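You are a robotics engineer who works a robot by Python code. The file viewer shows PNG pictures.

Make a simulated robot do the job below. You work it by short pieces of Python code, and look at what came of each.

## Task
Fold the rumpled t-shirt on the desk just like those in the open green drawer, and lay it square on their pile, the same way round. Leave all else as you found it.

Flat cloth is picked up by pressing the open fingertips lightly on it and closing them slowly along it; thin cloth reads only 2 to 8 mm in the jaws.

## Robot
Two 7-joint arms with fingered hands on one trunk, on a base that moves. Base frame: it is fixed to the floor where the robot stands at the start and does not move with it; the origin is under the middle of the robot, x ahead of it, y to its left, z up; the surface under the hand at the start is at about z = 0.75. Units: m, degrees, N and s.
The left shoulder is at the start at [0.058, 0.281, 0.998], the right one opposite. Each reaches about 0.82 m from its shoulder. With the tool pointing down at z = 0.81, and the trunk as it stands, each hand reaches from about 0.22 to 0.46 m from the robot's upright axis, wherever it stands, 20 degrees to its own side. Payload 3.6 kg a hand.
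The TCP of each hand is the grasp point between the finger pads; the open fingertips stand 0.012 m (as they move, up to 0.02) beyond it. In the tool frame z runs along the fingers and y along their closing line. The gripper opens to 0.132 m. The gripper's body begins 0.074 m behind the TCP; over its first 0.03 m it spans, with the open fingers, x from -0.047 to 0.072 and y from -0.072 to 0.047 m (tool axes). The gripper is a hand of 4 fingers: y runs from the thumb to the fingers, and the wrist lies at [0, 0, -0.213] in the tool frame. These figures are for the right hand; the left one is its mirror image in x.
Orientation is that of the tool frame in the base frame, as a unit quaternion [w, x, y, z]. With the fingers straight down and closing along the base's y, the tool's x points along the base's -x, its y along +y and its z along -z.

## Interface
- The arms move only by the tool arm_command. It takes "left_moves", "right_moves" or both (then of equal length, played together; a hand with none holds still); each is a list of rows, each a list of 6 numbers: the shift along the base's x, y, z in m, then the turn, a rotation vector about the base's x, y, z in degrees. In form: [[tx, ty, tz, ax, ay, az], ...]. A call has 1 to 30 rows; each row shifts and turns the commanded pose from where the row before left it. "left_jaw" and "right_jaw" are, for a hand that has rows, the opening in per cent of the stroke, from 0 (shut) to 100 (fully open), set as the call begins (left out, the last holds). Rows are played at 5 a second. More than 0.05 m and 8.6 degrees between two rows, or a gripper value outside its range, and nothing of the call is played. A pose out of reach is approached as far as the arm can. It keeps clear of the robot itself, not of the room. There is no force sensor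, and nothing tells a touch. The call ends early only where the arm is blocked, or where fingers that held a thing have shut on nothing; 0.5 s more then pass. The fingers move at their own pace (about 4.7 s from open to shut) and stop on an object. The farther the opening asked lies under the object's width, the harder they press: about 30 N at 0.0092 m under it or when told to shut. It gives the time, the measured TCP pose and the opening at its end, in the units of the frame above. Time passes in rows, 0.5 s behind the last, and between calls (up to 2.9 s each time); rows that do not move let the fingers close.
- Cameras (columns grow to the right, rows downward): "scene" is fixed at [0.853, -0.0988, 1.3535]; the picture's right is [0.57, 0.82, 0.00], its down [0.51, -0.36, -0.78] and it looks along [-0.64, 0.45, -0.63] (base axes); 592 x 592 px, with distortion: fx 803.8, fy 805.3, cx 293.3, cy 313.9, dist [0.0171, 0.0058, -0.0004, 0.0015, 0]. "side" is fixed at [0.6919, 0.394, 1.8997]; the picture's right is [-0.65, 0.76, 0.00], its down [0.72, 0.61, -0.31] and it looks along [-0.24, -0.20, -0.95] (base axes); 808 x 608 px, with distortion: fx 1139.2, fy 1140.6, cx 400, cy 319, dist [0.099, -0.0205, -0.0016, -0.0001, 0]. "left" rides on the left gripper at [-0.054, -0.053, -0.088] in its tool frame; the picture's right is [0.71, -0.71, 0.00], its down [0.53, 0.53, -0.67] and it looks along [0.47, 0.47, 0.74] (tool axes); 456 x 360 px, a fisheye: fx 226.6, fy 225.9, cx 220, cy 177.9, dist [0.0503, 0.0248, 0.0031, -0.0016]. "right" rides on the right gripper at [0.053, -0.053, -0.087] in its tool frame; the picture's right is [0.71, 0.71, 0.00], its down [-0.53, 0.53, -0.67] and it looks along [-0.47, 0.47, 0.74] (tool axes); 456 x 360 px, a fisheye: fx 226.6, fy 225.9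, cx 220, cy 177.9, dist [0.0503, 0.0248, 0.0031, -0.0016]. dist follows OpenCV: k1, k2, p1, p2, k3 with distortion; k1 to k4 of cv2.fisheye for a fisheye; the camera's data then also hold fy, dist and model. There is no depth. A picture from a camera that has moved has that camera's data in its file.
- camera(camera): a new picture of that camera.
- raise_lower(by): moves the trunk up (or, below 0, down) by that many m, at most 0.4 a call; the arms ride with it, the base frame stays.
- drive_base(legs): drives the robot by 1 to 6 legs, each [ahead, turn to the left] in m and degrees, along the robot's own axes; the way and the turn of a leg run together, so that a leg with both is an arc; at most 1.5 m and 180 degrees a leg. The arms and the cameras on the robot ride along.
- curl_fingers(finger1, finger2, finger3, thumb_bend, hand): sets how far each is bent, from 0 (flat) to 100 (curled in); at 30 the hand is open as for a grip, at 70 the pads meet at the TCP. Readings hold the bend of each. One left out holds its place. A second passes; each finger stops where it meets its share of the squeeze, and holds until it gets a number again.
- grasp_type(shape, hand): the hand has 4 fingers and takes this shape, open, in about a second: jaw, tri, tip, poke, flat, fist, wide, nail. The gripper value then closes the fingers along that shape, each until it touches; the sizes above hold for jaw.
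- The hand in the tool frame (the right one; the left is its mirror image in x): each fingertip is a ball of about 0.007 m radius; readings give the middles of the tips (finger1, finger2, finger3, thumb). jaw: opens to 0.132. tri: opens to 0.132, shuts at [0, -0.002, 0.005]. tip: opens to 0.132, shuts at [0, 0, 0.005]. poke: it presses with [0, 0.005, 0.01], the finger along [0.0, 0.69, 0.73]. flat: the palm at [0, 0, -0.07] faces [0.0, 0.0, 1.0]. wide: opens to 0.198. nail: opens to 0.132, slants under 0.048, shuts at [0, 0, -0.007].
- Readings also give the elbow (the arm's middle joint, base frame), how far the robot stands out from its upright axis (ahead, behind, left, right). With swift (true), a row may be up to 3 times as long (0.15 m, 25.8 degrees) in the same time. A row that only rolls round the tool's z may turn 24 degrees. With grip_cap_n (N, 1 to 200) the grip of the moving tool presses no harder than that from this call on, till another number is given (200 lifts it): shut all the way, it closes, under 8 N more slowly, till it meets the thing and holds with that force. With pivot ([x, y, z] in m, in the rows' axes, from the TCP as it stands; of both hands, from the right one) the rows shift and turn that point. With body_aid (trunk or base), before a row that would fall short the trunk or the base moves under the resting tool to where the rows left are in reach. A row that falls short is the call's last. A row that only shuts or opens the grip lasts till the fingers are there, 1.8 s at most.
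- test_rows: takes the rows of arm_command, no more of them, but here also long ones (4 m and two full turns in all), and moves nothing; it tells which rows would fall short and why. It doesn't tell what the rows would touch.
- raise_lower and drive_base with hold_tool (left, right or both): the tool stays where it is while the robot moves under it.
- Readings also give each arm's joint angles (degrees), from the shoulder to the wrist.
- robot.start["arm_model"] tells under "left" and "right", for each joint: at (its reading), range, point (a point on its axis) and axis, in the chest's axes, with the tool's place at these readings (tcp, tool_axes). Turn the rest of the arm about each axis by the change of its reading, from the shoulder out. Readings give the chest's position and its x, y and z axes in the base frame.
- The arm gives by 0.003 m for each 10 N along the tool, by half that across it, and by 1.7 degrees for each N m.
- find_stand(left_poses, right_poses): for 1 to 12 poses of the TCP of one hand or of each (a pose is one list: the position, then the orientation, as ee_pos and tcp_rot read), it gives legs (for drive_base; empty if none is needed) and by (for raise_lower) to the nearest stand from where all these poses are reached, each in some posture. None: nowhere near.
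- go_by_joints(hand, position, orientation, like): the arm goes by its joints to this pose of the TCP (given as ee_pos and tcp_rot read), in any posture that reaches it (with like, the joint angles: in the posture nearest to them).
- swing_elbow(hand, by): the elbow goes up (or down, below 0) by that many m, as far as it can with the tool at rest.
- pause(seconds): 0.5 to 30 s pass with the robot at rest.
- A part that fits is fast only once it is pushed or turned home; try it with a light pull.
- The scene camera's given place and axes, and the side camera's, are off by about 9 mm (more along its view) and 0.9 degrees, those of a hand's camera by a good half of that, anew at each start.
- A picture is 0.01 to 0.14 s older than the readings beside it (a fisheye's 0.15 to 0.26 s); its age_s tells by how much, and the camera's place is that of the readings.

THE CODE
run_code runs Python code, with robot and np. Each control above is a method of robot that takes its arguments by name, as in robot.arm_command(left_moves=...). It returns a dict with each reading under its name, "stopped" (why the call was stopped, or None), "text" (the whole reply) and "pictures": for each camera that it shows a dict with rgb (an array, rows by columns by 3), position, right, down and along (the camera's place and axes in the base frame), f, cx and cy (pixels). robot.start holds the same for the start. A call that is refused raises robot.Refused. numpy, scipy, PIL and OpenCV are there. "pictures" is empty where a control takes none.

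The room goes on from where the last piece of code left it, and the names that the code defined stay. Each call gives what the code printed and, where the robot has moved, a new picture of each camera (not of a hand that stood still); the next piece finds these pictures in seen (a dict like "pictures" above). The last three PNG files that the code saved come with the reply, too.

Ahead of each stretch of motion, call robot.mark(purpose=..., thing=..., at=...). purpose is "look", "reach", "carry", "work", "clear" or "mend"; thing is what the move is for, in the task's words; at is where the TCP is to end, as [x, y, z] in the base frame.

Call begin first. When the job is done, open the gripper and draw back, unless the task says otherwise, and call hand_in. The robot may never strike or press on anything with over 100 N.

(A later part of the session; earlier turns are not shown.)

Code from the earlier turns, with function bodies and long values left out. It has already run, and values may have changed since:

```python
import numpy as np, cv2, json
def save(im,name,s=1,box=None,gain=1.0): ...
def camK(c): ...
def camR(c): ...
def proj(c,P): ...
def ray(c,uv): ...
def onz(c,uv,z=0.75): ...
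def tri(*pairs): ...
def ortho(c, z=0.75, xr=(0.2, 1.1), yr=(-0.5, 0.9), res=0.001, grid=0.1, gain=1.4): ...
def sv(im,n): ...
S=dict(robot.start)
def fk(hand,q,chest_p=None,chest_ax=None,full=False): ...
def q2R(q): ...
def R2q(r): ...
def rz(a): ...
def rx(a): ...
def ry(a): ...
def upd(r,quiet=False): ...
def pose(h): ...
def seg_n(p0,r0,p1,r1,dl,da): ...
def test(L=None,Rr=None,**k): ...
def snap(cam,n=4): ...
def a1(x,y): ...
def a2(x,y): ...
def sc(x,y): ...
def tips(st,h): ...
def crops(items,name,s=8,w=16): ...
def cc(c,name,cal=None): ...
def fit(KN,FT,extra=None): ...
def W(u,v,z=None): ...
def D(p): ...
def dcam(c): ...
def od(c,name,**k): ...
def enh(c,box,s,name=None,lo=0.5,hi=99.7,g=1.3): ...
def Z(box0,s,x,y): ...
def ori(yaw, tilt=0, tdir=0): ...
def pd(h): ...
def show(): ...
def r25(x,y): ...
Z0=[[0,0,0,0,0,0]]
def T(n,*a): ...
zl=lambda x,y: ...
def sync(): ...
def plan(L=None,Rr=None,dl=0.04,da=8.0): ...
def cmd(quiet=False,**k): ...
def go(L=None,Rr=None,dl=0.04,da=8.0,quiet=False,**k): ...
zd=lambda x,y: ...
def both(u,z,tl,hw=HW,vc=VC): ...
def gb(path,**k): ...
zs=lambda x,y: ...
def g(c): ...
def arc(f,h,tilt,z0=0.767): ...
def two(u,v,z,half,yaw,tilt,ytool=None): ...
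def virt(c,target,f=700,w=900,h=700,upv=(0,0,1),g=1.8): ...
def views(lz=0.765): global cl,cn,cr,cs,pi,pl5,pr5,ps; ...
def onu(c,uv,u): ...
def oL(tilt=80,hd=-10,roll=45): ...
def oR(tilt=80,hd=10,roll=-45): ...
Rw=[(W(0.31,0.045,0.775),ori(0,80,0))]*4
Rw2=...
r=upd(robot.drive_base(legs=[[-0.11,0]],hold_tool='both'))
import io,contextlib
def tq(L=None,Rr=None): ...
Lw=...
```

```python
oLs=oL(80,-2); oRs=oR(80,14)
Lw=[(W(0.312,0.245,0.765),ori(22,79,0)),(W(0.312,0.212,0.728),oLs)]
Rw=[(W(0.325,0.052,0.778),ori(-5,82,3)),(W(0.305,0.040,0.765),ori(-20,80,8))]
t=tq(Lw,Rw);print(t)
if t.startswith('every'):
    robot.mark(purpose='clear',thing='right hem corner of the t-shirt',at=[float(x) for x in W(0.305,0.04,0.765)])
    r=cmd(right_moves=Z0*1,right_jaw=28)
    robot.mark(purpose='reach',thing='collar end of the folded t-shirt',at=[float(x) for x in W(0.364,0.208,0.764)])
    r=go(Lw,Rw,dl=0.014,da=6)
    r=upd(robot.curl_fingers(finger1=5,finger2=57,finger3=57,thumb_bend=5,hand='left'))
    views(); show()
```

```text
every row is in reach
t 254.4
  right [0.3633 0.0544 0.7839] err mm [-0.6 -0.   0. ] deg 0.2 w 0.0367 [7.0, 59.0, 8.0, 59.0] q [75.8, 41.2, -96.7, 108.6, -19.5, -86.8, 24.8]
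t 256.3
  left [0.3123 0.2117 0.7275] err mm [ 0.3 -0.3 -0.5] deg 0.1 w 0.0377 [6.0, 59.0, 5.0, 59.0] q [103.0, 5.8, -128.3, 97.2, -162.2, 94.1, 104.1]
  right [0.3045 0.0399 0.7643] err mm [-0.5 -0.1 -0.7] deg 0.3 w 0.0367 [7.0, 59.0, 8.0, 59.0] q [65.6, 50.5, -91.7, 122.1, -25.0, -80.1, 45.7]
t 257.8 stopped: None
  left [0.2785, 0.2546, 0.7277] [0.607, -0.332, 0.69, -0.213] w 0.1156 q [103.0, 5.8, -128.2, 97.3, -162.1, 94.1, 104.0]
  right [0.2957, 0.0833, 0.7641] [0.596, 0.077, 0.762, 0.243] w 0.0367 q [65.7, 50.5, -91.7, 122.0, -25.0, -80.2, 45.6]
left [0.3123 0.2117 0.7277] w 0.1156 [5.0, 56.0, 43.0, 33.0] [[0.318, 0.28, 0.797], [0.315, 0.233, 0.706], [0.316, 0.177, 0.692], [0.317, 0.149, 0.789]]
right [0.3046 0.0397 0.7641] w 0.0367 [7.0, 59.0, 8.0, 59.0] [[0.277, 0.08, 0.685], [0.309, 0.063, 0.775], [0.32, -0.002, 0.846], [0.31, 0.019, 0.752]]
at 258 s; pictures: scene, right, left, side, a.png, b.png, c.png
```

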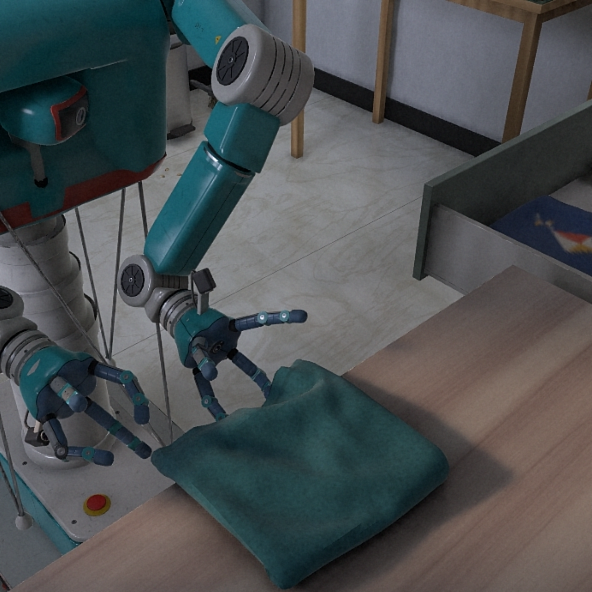

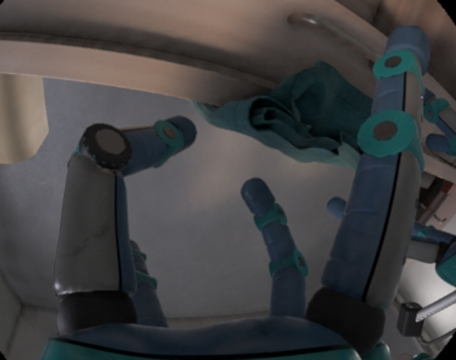

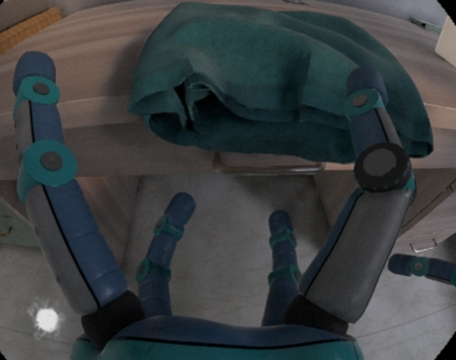

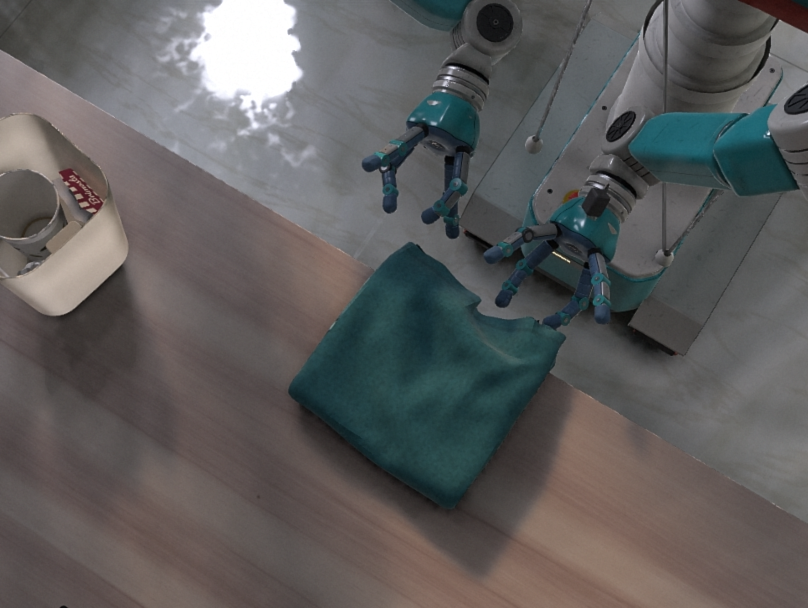

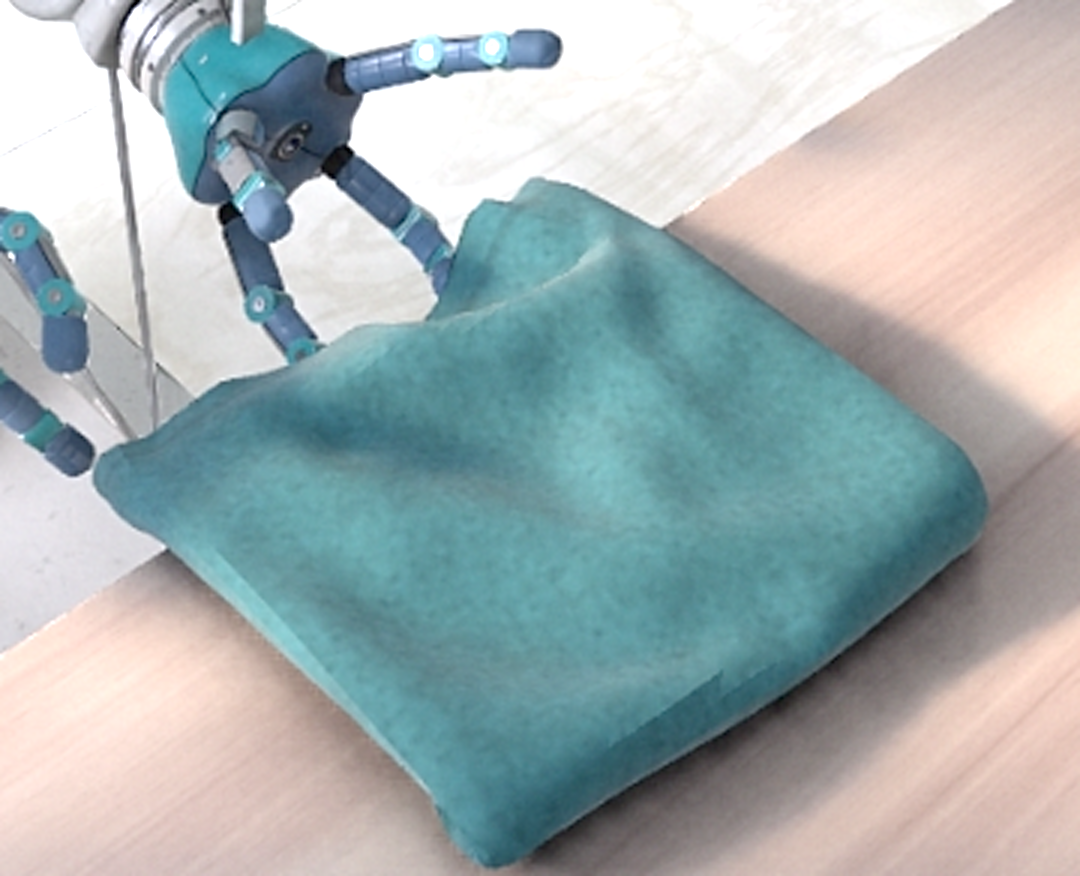

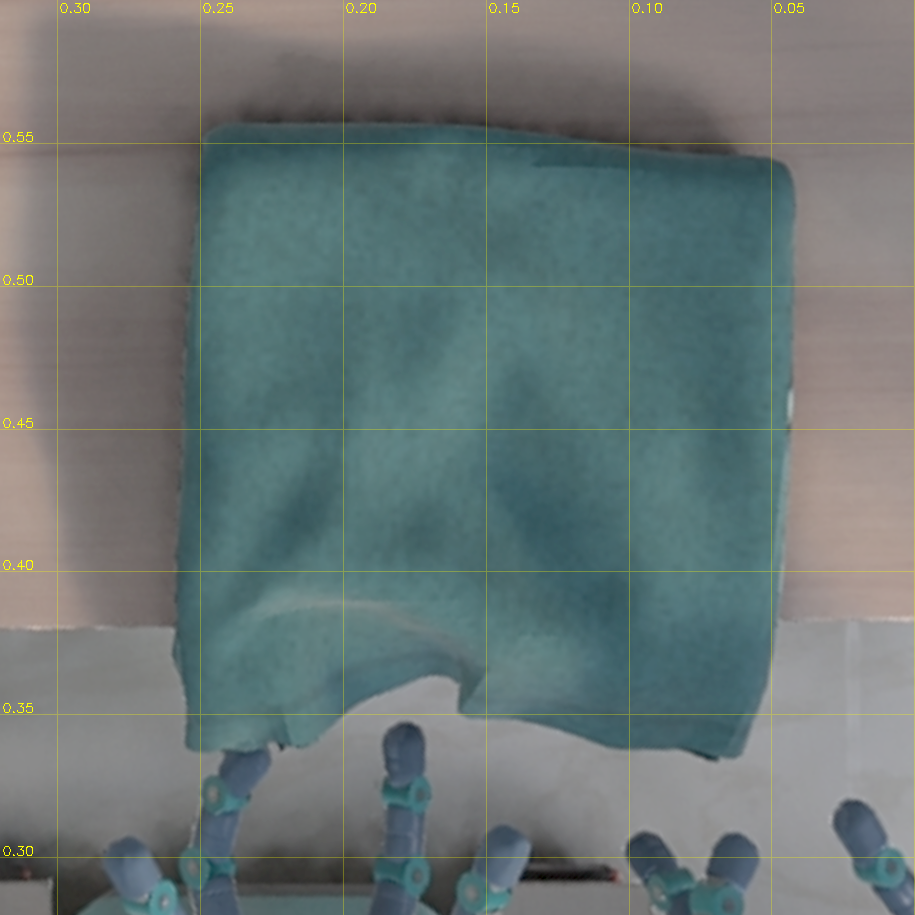

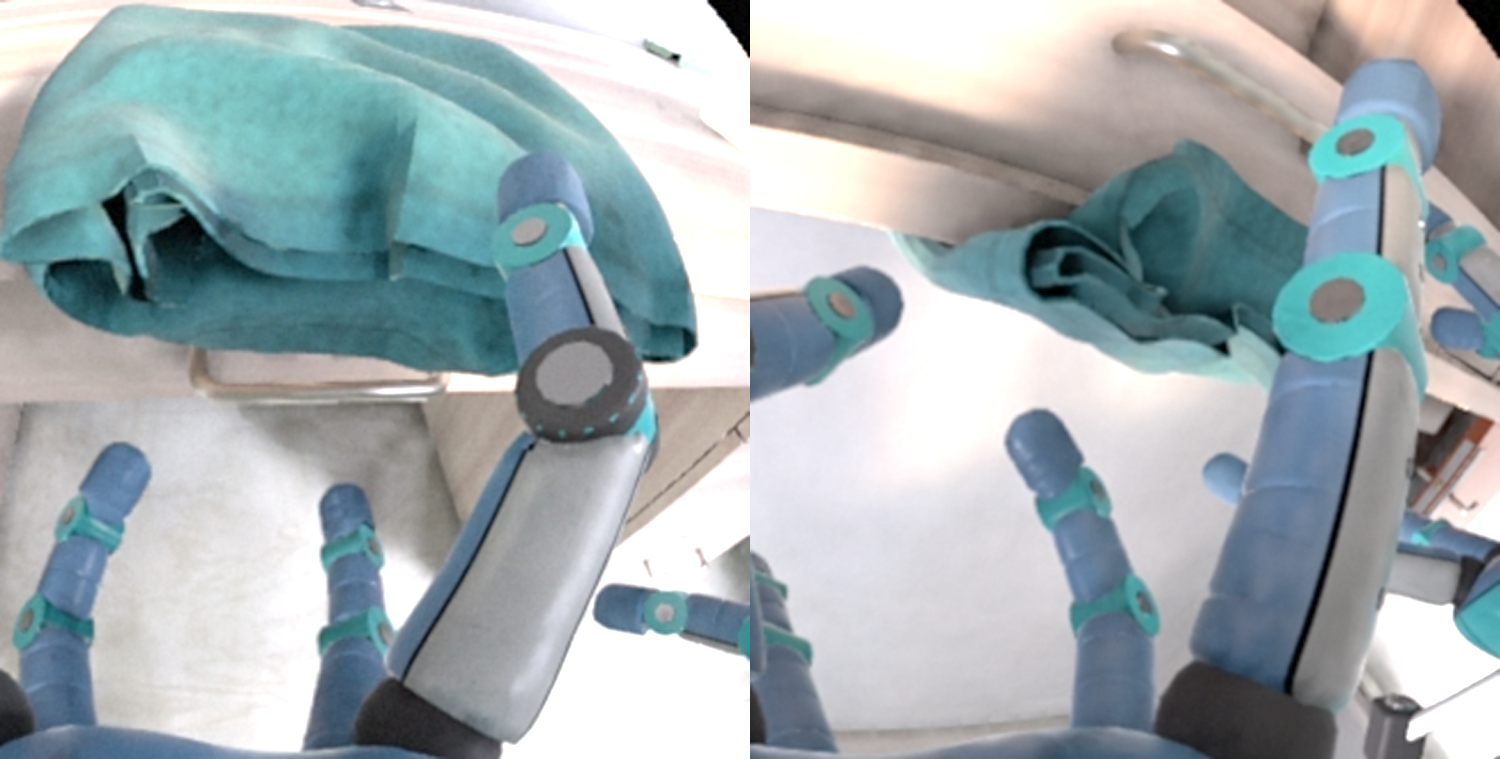

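```python
pl6=snap('left',6);pr6=snap('right',6);cl=cc(pl6,'left');cr=cc(pr6,'right')
print(D(cl['position']).round(3),D(cr['position']).round(3))
imL,pjL,bkL=virt(cl,W(0.365,0.165,0.73),f=800,w=1300,h=700,g=2.0)
imR,pjR,bkR=virt(cr,W(0.365,0.14,0.73),f=900,w=1300,h=700,g=2.2)
for im,pj in ((imL,pjL),(imR,pjR)):
    for z in (0.754,0.728):
        for v in (0.0,0.05,0.1,0.15,0.2,0.25,0.3):
            p=pj(W(0.378,v,z))[0];cv2.circle(im,tuple(p.astype(int)),2,(255,0,0),-1)
            if z>0.75: cv2.putText(im,str(v),tuple(p.astype(int)),0,0.45,(255,0,0),1)
sv(imL,'a.png');sv(imR,'b.png')
```

```text
[0.242 0.214 0.82 ] [0.215 0.007 0.714]
at 258 s; pictures: a.png, b.png
```

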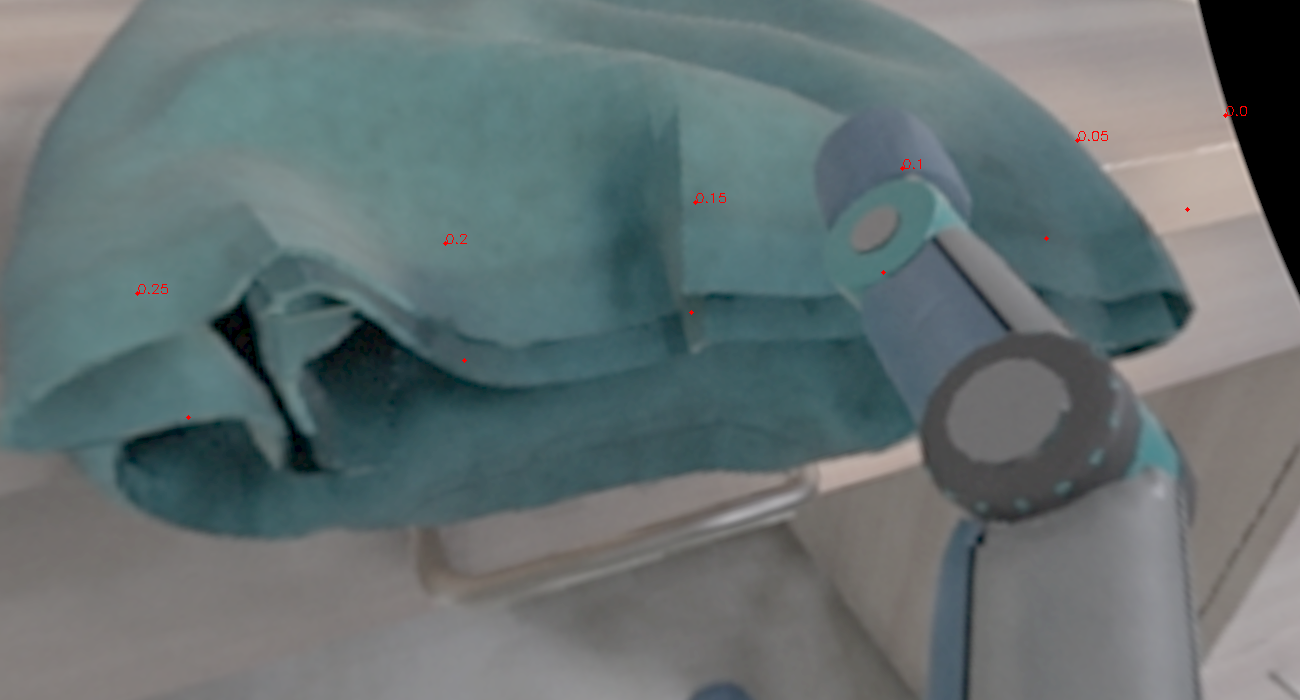

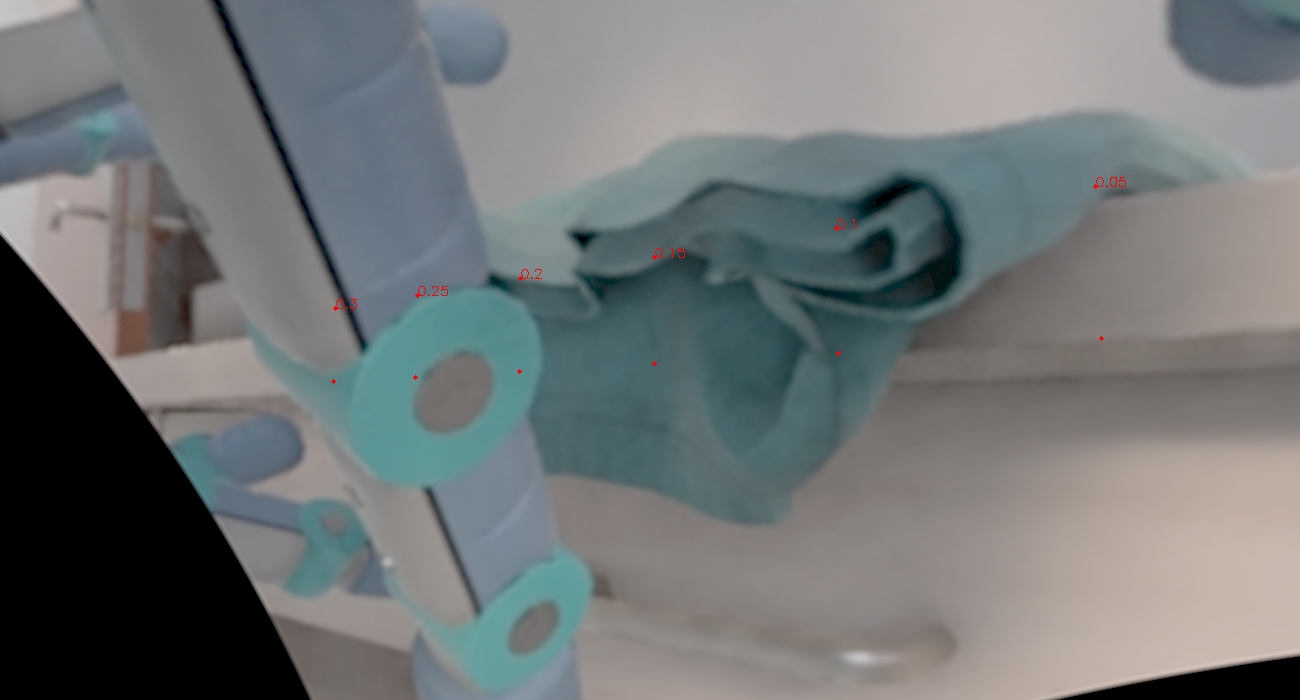

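```python
def curve_match(cA,ptsA,cB,curveB,ur=(0.32,0.42)):
    Hd=np.concatenate([np.linspace(curveB[i],curveB[i+1],30) for i in range(len(curveB)-1)])
    for p in ptsA:
        best=None
        for u in np.arange(ur[0],ur[1],0.0005):
            X=onu(cA,p,u);q=proj(cB,W(*X))[0];d=np.linalg.norm(Hd-q,axis=1).min()
            if best is None or d<best[0]: best=(d,X)
        print('  ',round(best[0],1),best[1].round(3))
Lc=[bkL(p) for p in [(120,480),(150,515),(220,535),(300,537),(420,528),(520,510),(620,485),(700,470),(770,470),(850,455),(910,435),(960,415)]]
curve_match(cr,[bkR(p) for p in [(550,475),(620,482),(690,508),(760,524),(790,515)]],cl,Lc)
print('handle');Lh=[bkL(p) for p in [(440,590),(560,570),(700,530),(805,497)]]
curve_match(cr,[bkR(p) for p in [(620,620),(720,645),(820,665)]],cl,Lh)
print('hem');Lm=[bkL(p) for p in [(400,345),(480,385),(560,380),(690,350),(760,340),(860,338)]]
curve_match(cr,[bkR(p) for p in [(510,312),(560,316),(597,310),(600,275),(650,262)]],cl,Lm)
for p in [(830,460),(890,385),(915,330)]: print('side',[onu(cr,bkR(p),u).round(3).tolist() for u in (0.36,0.37)])
for p in [(118,470),(150,515),(220,535),(300,537),(420,528)]: print('left corner',[onu(cl,bkL(p),u).round(3).tolist() for u in (0.35,0.36,0.37)])
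print('apron base',[onu(cr,bkR((940,640)),u).round(3).tolist() for u in (0.39,0.40)],[onu(cl,bkL((425,535)),u).round(3).tolist() for u in (0.39,0.40)])
print('desk edge',[onu(cr,bkR(p),0.378).round(3).tolist() for p in [(1200,183),(1200,335),(1200,368)]],[onu(cl,bkL(p),0.378).round(3).tolist() for p in [(1170,155),(1200,222)]])
```

```text
0.2 [0.358 0.165 0.702]
   0.3 [0.351 0.136 0.702]
   0.2 [0.354 0.119 0.697]
   0.2 [0.357 0.105 0.695]
   0.0 [0.355 0.097 0.697]
handle
   0.3 [0.37  0.153 0.668]
   0.3 [0.371 0.125 0.667]
   7.8 [0.383 0.108 0.663]
hem
   0.4 [0.349 0.169 0.739]
   0.1 [0.351 0.154 0.738]
   0.1 [0.347 0.139 0.737]
   5.4 [0.342 0.133 0.743]
   17.0 [0.348 0.125 0.746]
side [[0.36, 0.092, 0.707], [0.37, 0.098, 0.707]]
side [[0.36, 0.08, 0.72], [0.37, 0.085, 0.721]]
side [[0.36, 0.075, 0.73], [0.37, 0.079, 0.731]]
left corner [[0.35, 0.254, 0.74], [0.36, 0.257, 0.733], [0.37, 0.261, 0.726]]
left corner [[0.35, 0.252, 0.731], [0.36, 0.256, 0.723], [0.37, 0.26, 0.714]]
left corner [[0.35, 0.245, 0.723], [0.36, 0.248, 0.715], [0.37, 0.251, 0.706]]
left corner [[0.35, 0.234, 0.719], [0.36, 0.236, 0.709], [0.37, 0.238, 0.7]]
left corner [[0.35, 0.215, 0.714], [0.36, 0.215, 0.704], [0.37, 0.215, 0.694]]
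apron base [[0.39, 0.085, 0.671], [0.4, 0.09, 0.668]] [[0.39, 0.215, 0.672], [0.4, 0.215, 0.662]]
desk edge [[0.378, 0.035, 0.752], [0.378, 0.036, 0.728], [0.378, 0.036, 0.722]] [[0.378, 0.015, 0.746], [0.378, -0.007, 0.723]]
at 258 s; pictures: none, as the robot has not moved
```

```python
r=upd(robot.pause(seconds=0.5),quiet=True); show(); print(S['left_fingertips'])
cn=cc(snap('scene',4),'scene')
# height of the packet's top near the edge
for p in [(520,215),(600,172),(700,138),(830,133),(950,133)]: print([onu(cr,bkR(p),u).round(3).tolist() for u in (0.36,0.375,0.39)])
```

```text
left [0.3122 0.2117 0.7277] w 0.121 [5.0, 56.0, 50.0, 1.0] [[0.317, 0.28, 0.797], [0.314, 0.233, 0.706], [0.316, 0.184, 0.7], [0.311, 0.144, 0.797]]
right [0.3046 0.0397 0.7641] w 0.0367 [7.0, 59.0, 8.0, 59.0] [[0.277, 0.08, 0.685], [0.309, 0.063, 0.775], [0.32, -0.002, 0.846], [0.31, 0.019, 0.752]]
[[-0.0975, -0.0002, -0.0092], [-0.0006, 0.0298, 0.0051], [0.0382, -0.0002, 0.0094], [0.0, -0.0962, -0.0107]]
[[0.36, 0.179, 0.766], [0.375, 0.197, 0.771], [0.39, 0.215, 0.777]]
[[0.36, 0.151, 0.772], [0.375, 0.166, 0.778], [0.39, 0.181, 0.783]]
[[0.36, 0.122, 0.773], [0.375, 0.133, 0.779], [0.39, 0.145, 0.786]]
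[[0.36, 0.091, 0.768], [0.375, 0.099, 0.773], [0.39, 0.108, 0.779]]
[[0.36, 0.068, 0.763], [0.375, 0.074, 0.768], [0.39, 0.08, 0.773]]
at 258 s; pictures: scene, left, side
```

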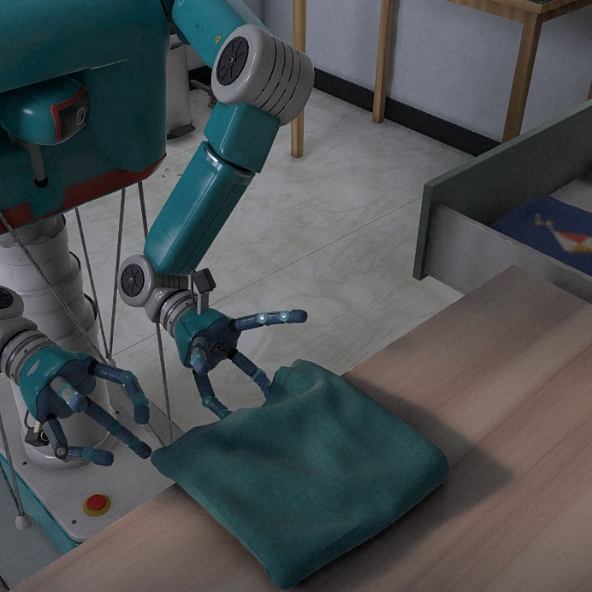

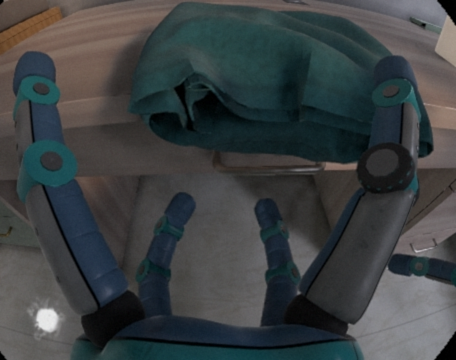

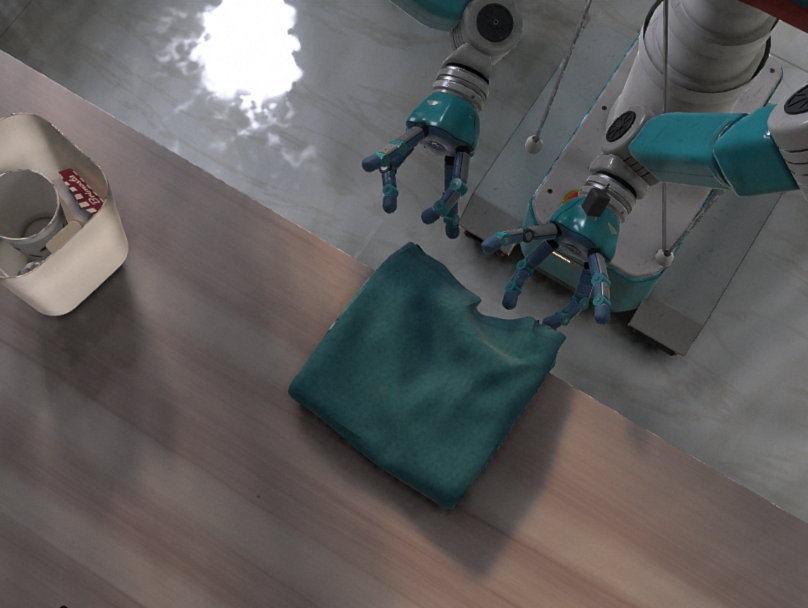

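```python
oLs=oL(80,-2,50)
Lw=[(W(0.335,0.218,0.7115),oLs),(W(0.367,0.218,0.7125),oLs),(W(0.379,0.218,0.728),oLs)]
t=tq(Lw+[(W(0.359,0.218,0.735),oLs),(W(0.363,0.218,0.766),oLs)]);print(t)
def hv(n=4):
    global pl6,pr6,cl,cr,imL,pjL,bkL,imR,pjR,bkR
    pl6=snap('left',n);pr6=snap('right',n);cl=cc(pl6,'left');cr=cc(pr6,'right')
    imL,pjL,bkL=virt(cl,W(0.36,0.2,0.735),f=520,w=1100,h=700,g=2.0)
    imR,pjR,bkR=virt(cr,W(0.36,0.15,0.73),f=800,w=1100,h=700,g=2.2)
    sv(imL,'a.png');sv(imR,'b.png')
if t.startswith('every'):
    r=go(Lw,None,dl=0.009)
    hv(); show()
```

```text
every row is in reach
t 260.9
  left [0.3794 0.2181 0.7283] err mm [0.4 0.1 0.3] deg 0.3 w 0.1214 [5.0, 56.0, 56.0, 0.0] q [102.7, 7.6, -130.7, 86.1, -163.8, 81.6, 107.5]
left [0.3794 0.2181 0.7283] w 0.1214 [5.0, 56.0, 56.0, 0.0] [[0.384, 0.293, 0.792], [0.381, 0.238, 0.705], [0.38, 0.195, 0.708], [0.379, 0.156, 0.803]]
right [0.3046 0.0397 0.7641] w 0.0367 [7.0, 59.0, 8.0, 59.0] [[0.277, 0.08, 0.685], [0.309, 0.063, 0.775], [0.32, -0.002, 0.846], [0.31, 0.019, 0.752]]
at 261 s; pictures: scene, left, side, a.png, b.png
```

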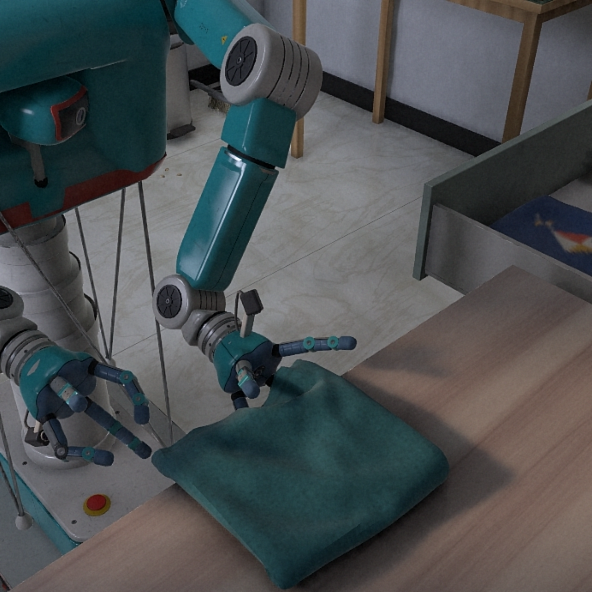

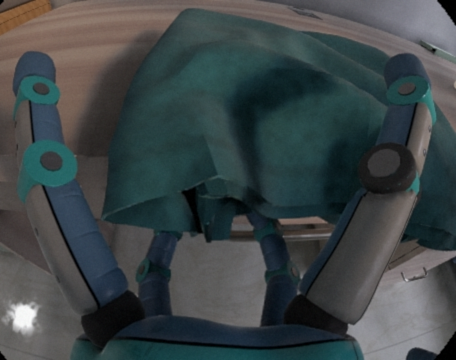

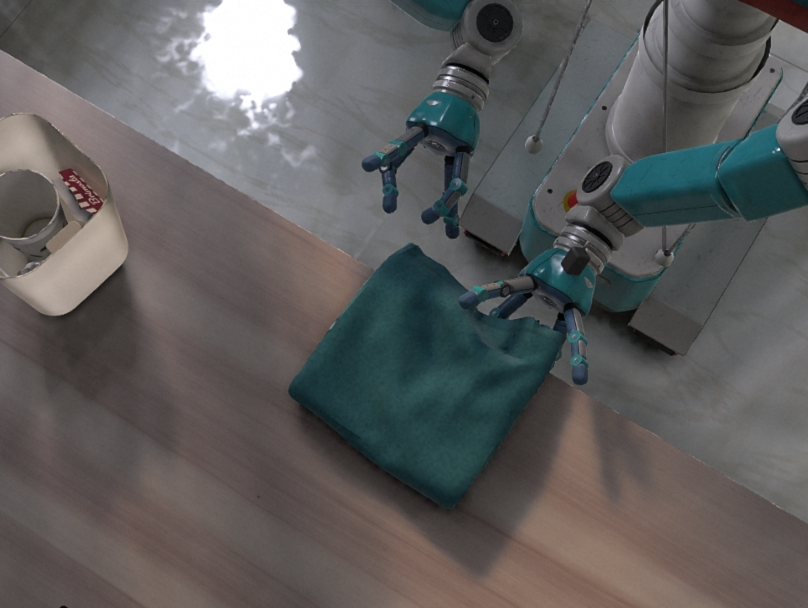

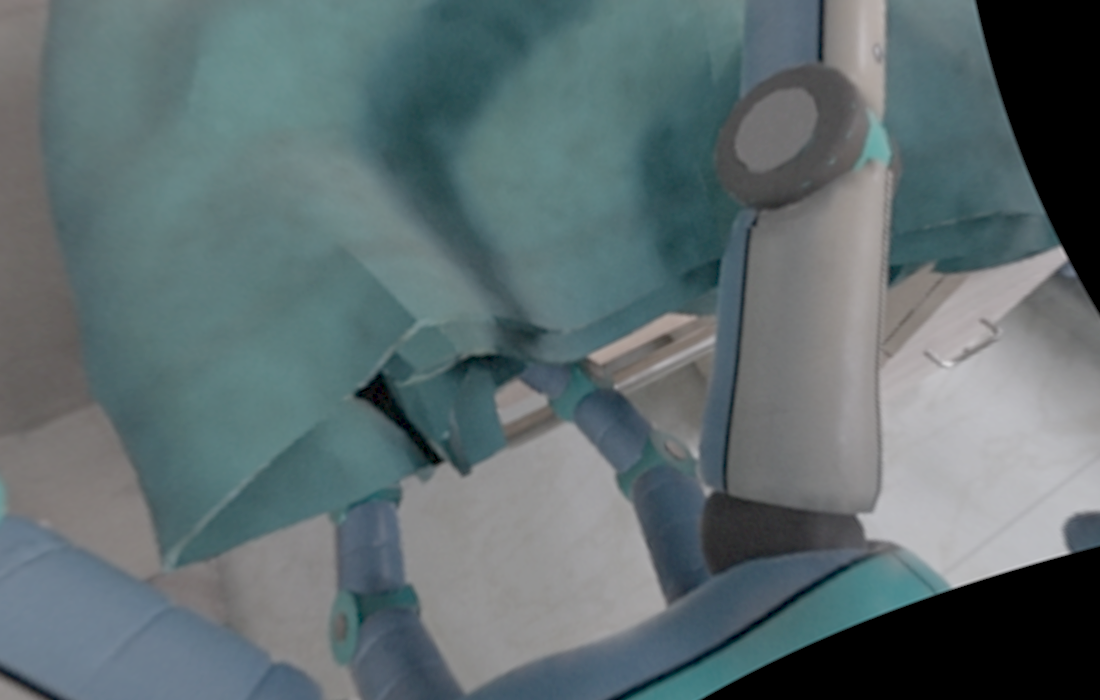

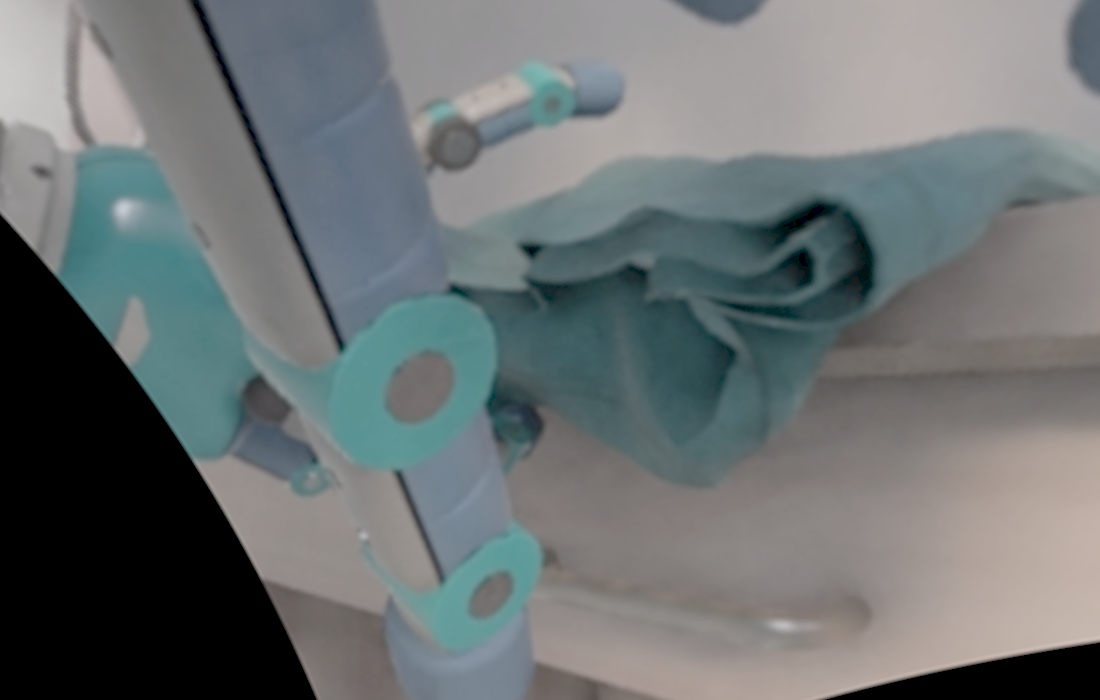

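```python
r=go([(W(0.362,0.218,0.731),oLs),(W(0.352,0.218,0.740),oLs),(W(0.351,0.218,0.752),oLs)],None,dl=0.005)
hv(); show()
pi=snap('side',4); enh(pi,(380,220,620,400),4.5,'c.png',g=1.3)
```

```text
t 263.2
  left [0.3517 0.2185 0.7526] err mm [0.7 0.5 0.6] deg 0.2 w 0.1214 [5.0, 56.0, 56.0, 0.0] q [107.1, 8.9, -129.1, 95.1, -161.0, 87.0, 108.3]
left [0.3517 0.2185 0.7526] w 0.1214 [5.0, 56.0, 56.0, 0.0] [[0.356, 0.293, 0.816], [0.353, 0.238, 0.73], [0.353, 0.196, 0.733], [0.352, 0.157, 0.827]]
right [0.3046 0.0396 0.7642] w 0.0367 [7.0, 59.0, 8.0, 59.0] [[0.277, 0.08, 0.685], [0.309, 0.063, 0.776], [0.32, -0.002, 0.846], [0.31, 0.018, 0.752]]
at 264 s; pictures: scene, left, side, a.png, b.png, c.png
```

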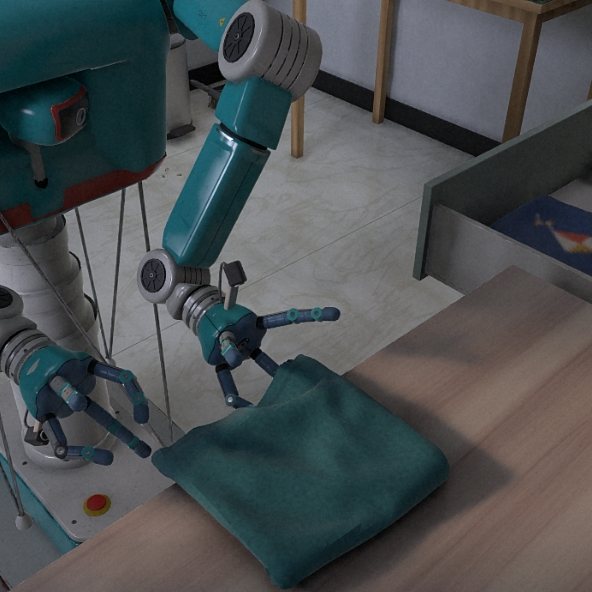

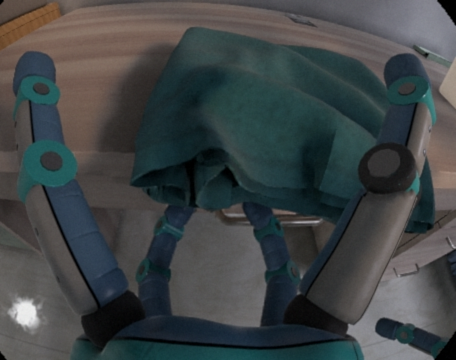

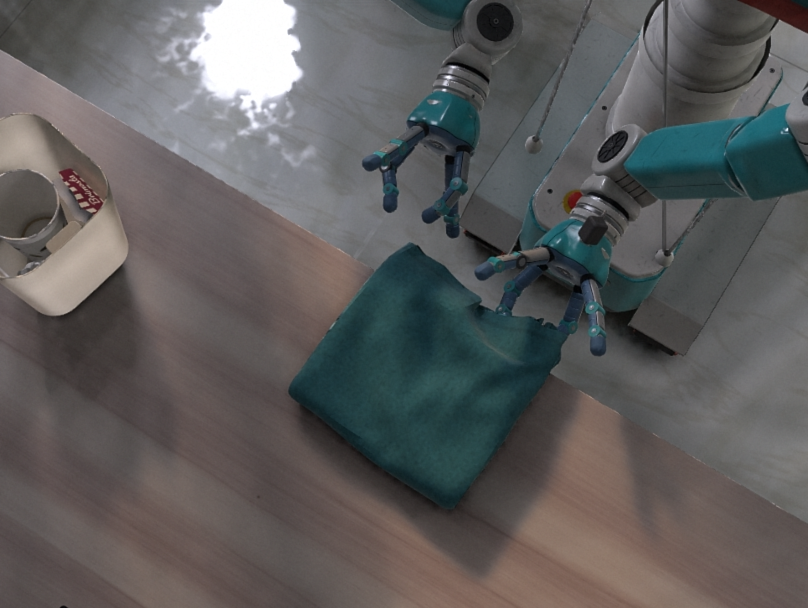

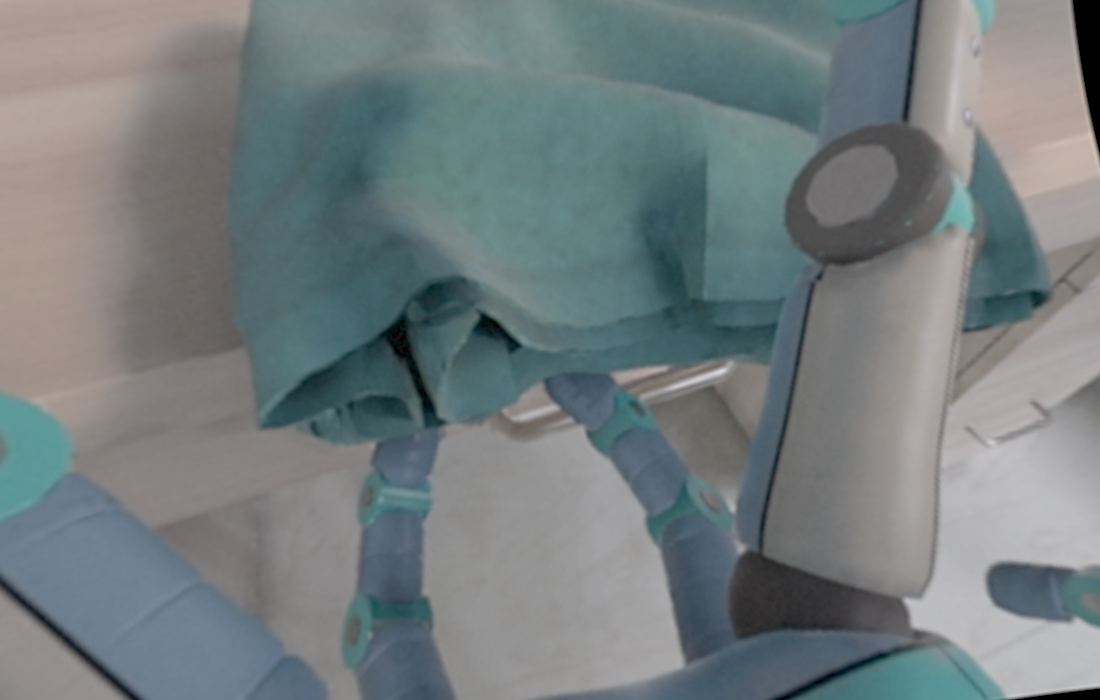

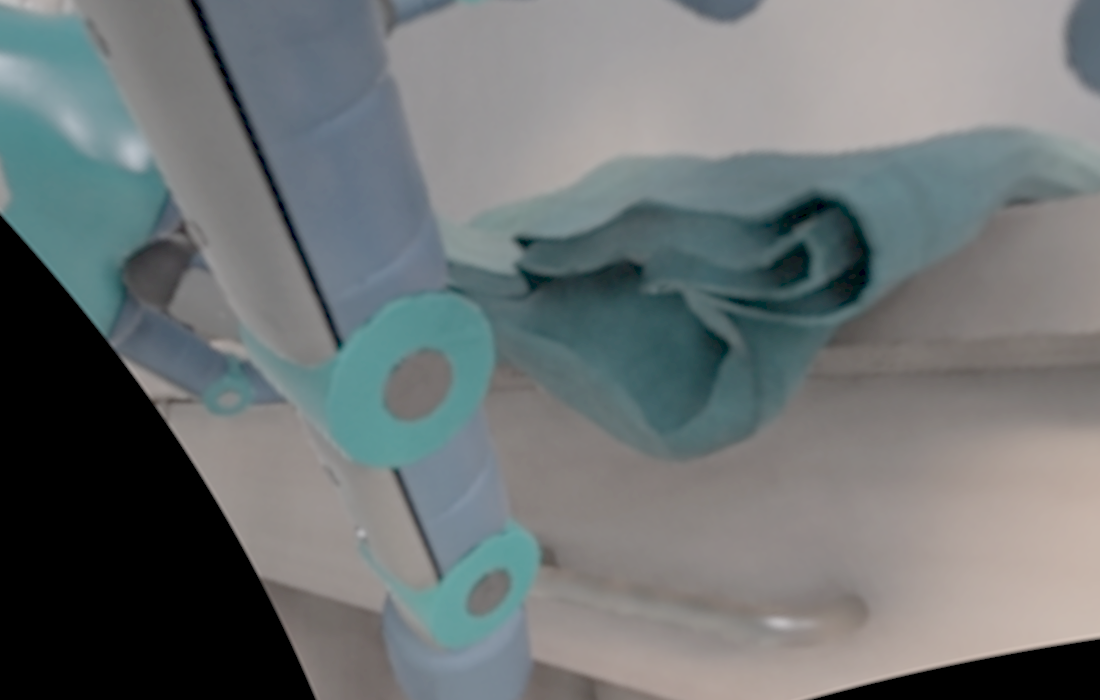

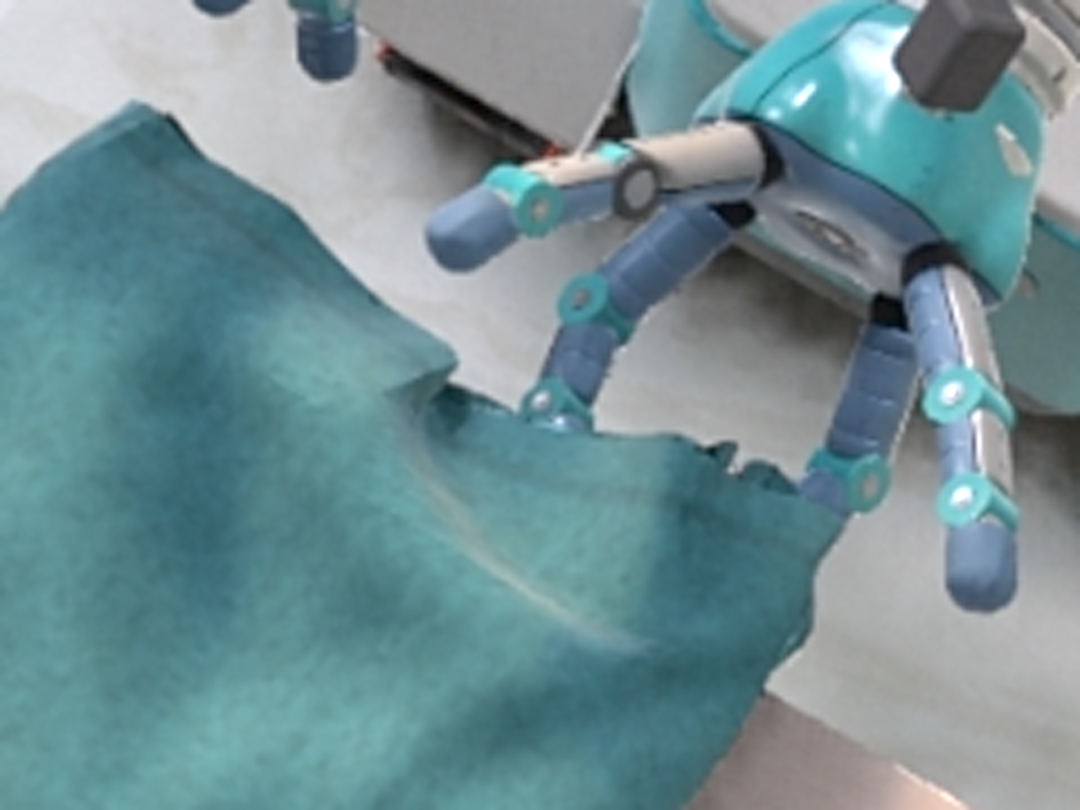

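```python
pl6=snap('left',8);pr6=snap('right',8);cl=cc(pl6,'left');cr=cc(pr6,'right')
imL,pjL,bkL=virt(cl,W(0.36,0.185,0.735),f=1100,w=1300,h=600,g=2.4)
imR,pjR,bkR=virt(cr,W(0.36,0.13,0.73),f=1600,w=1300,h=700,g=2.6)
def st(a):
    a=a.astype(float);lo,hi=np.percentile(a,1),np.percentile(a,90);return (255*np.clip((a-lo)/(hi-lo),0,1)).astype(np.uint8)
imL=st(imL);imR=st(imR)
for im,pj in ((imL,pjL),(imR,pjR)):
    for p in pj(tips(S,'left')[1:3]): cv2.circle(im,tuple(p.astype(int)),3,(255,0,0),-1)
sv(imL,'a.png');sv(imR,'b.png')
```

```text
at 264 s; pictures: a.png, b.png
```

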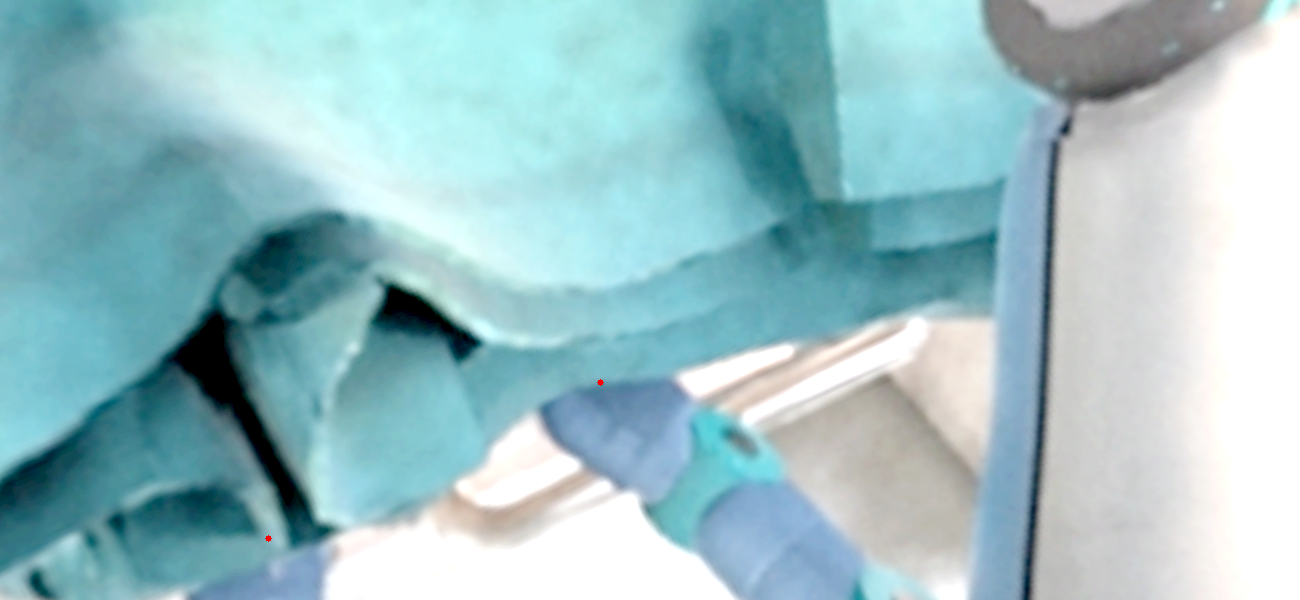

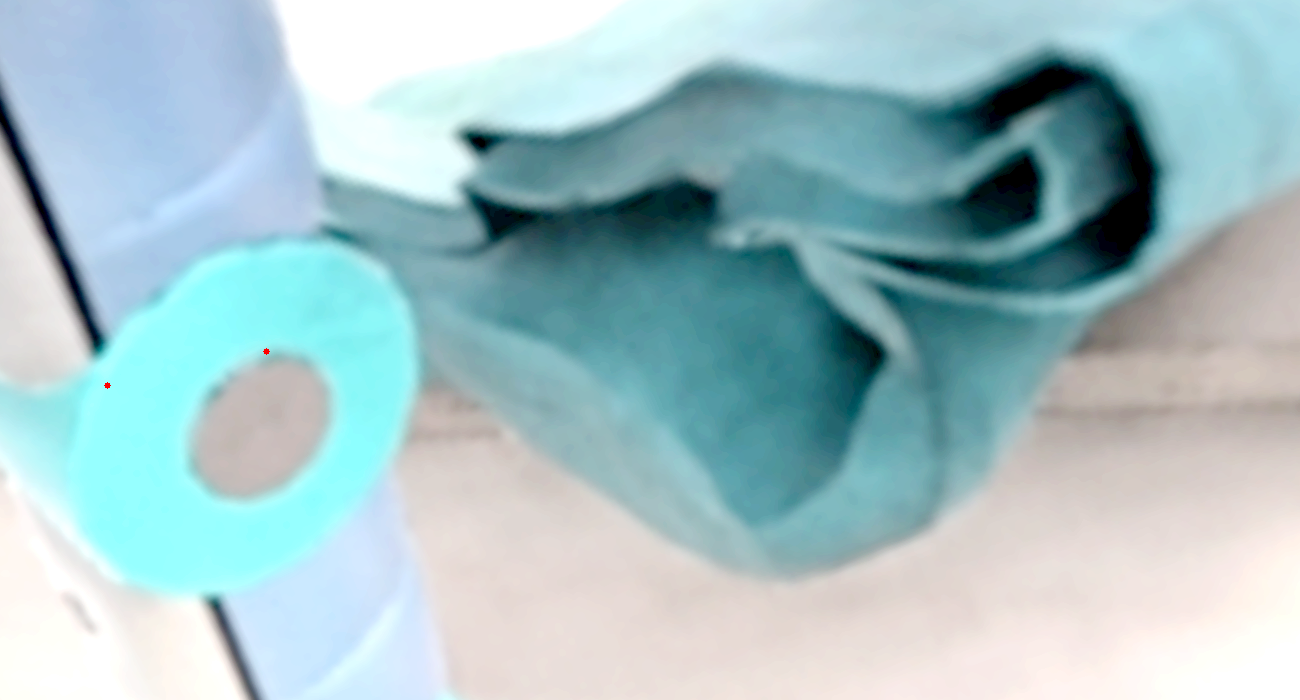

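```python
robot.mark(purpose='mend',thing='curled collar edge of the t-shirt',at=[float(x) for x in W(0.33,0.218,0.772)])
r=go([(W(0.339,0.218,0.762),oLs),(W(0.331,0.218,0.773),oLs)],None,dl=0.005)
hv(6); show()
pi=snap('side',4); enh(pi,(380,220,620,400),4.5,'c.png',g=1.3)
```

```text
t 265.6
  left [0.332  0.2183 0.7738] err mm [1.  0.3 0.8] deg 0.2 w 0.1214 [5.0, 56.0, 56.0, 0.0] q [109.9, 10.4, -127.1, 101.4, -159.5, 90.7, 108.1]
left [0.332  0.2183 0.7738] w 0.1214 [5.0, 56.0, 56.0, 0.0] [[0.336, 0.293, 0.837], [0.334, 0.238, 0.751], [0.333, 0.195, 0.754], [0.332, 0.157, 0.848]]
right [0.304  0.0395 0.7646] w 0.0367 [7.0, 59.0, 8.0, 59.0] [[0.277, 0.08, 0.685], [0.308, 0.062, 0.776], [0.319, -0.002, 0.847], [0.309, 0.018, 0.752]]
at 266 s; pictures: scene, left, side, a.png, b.png, c.png
```

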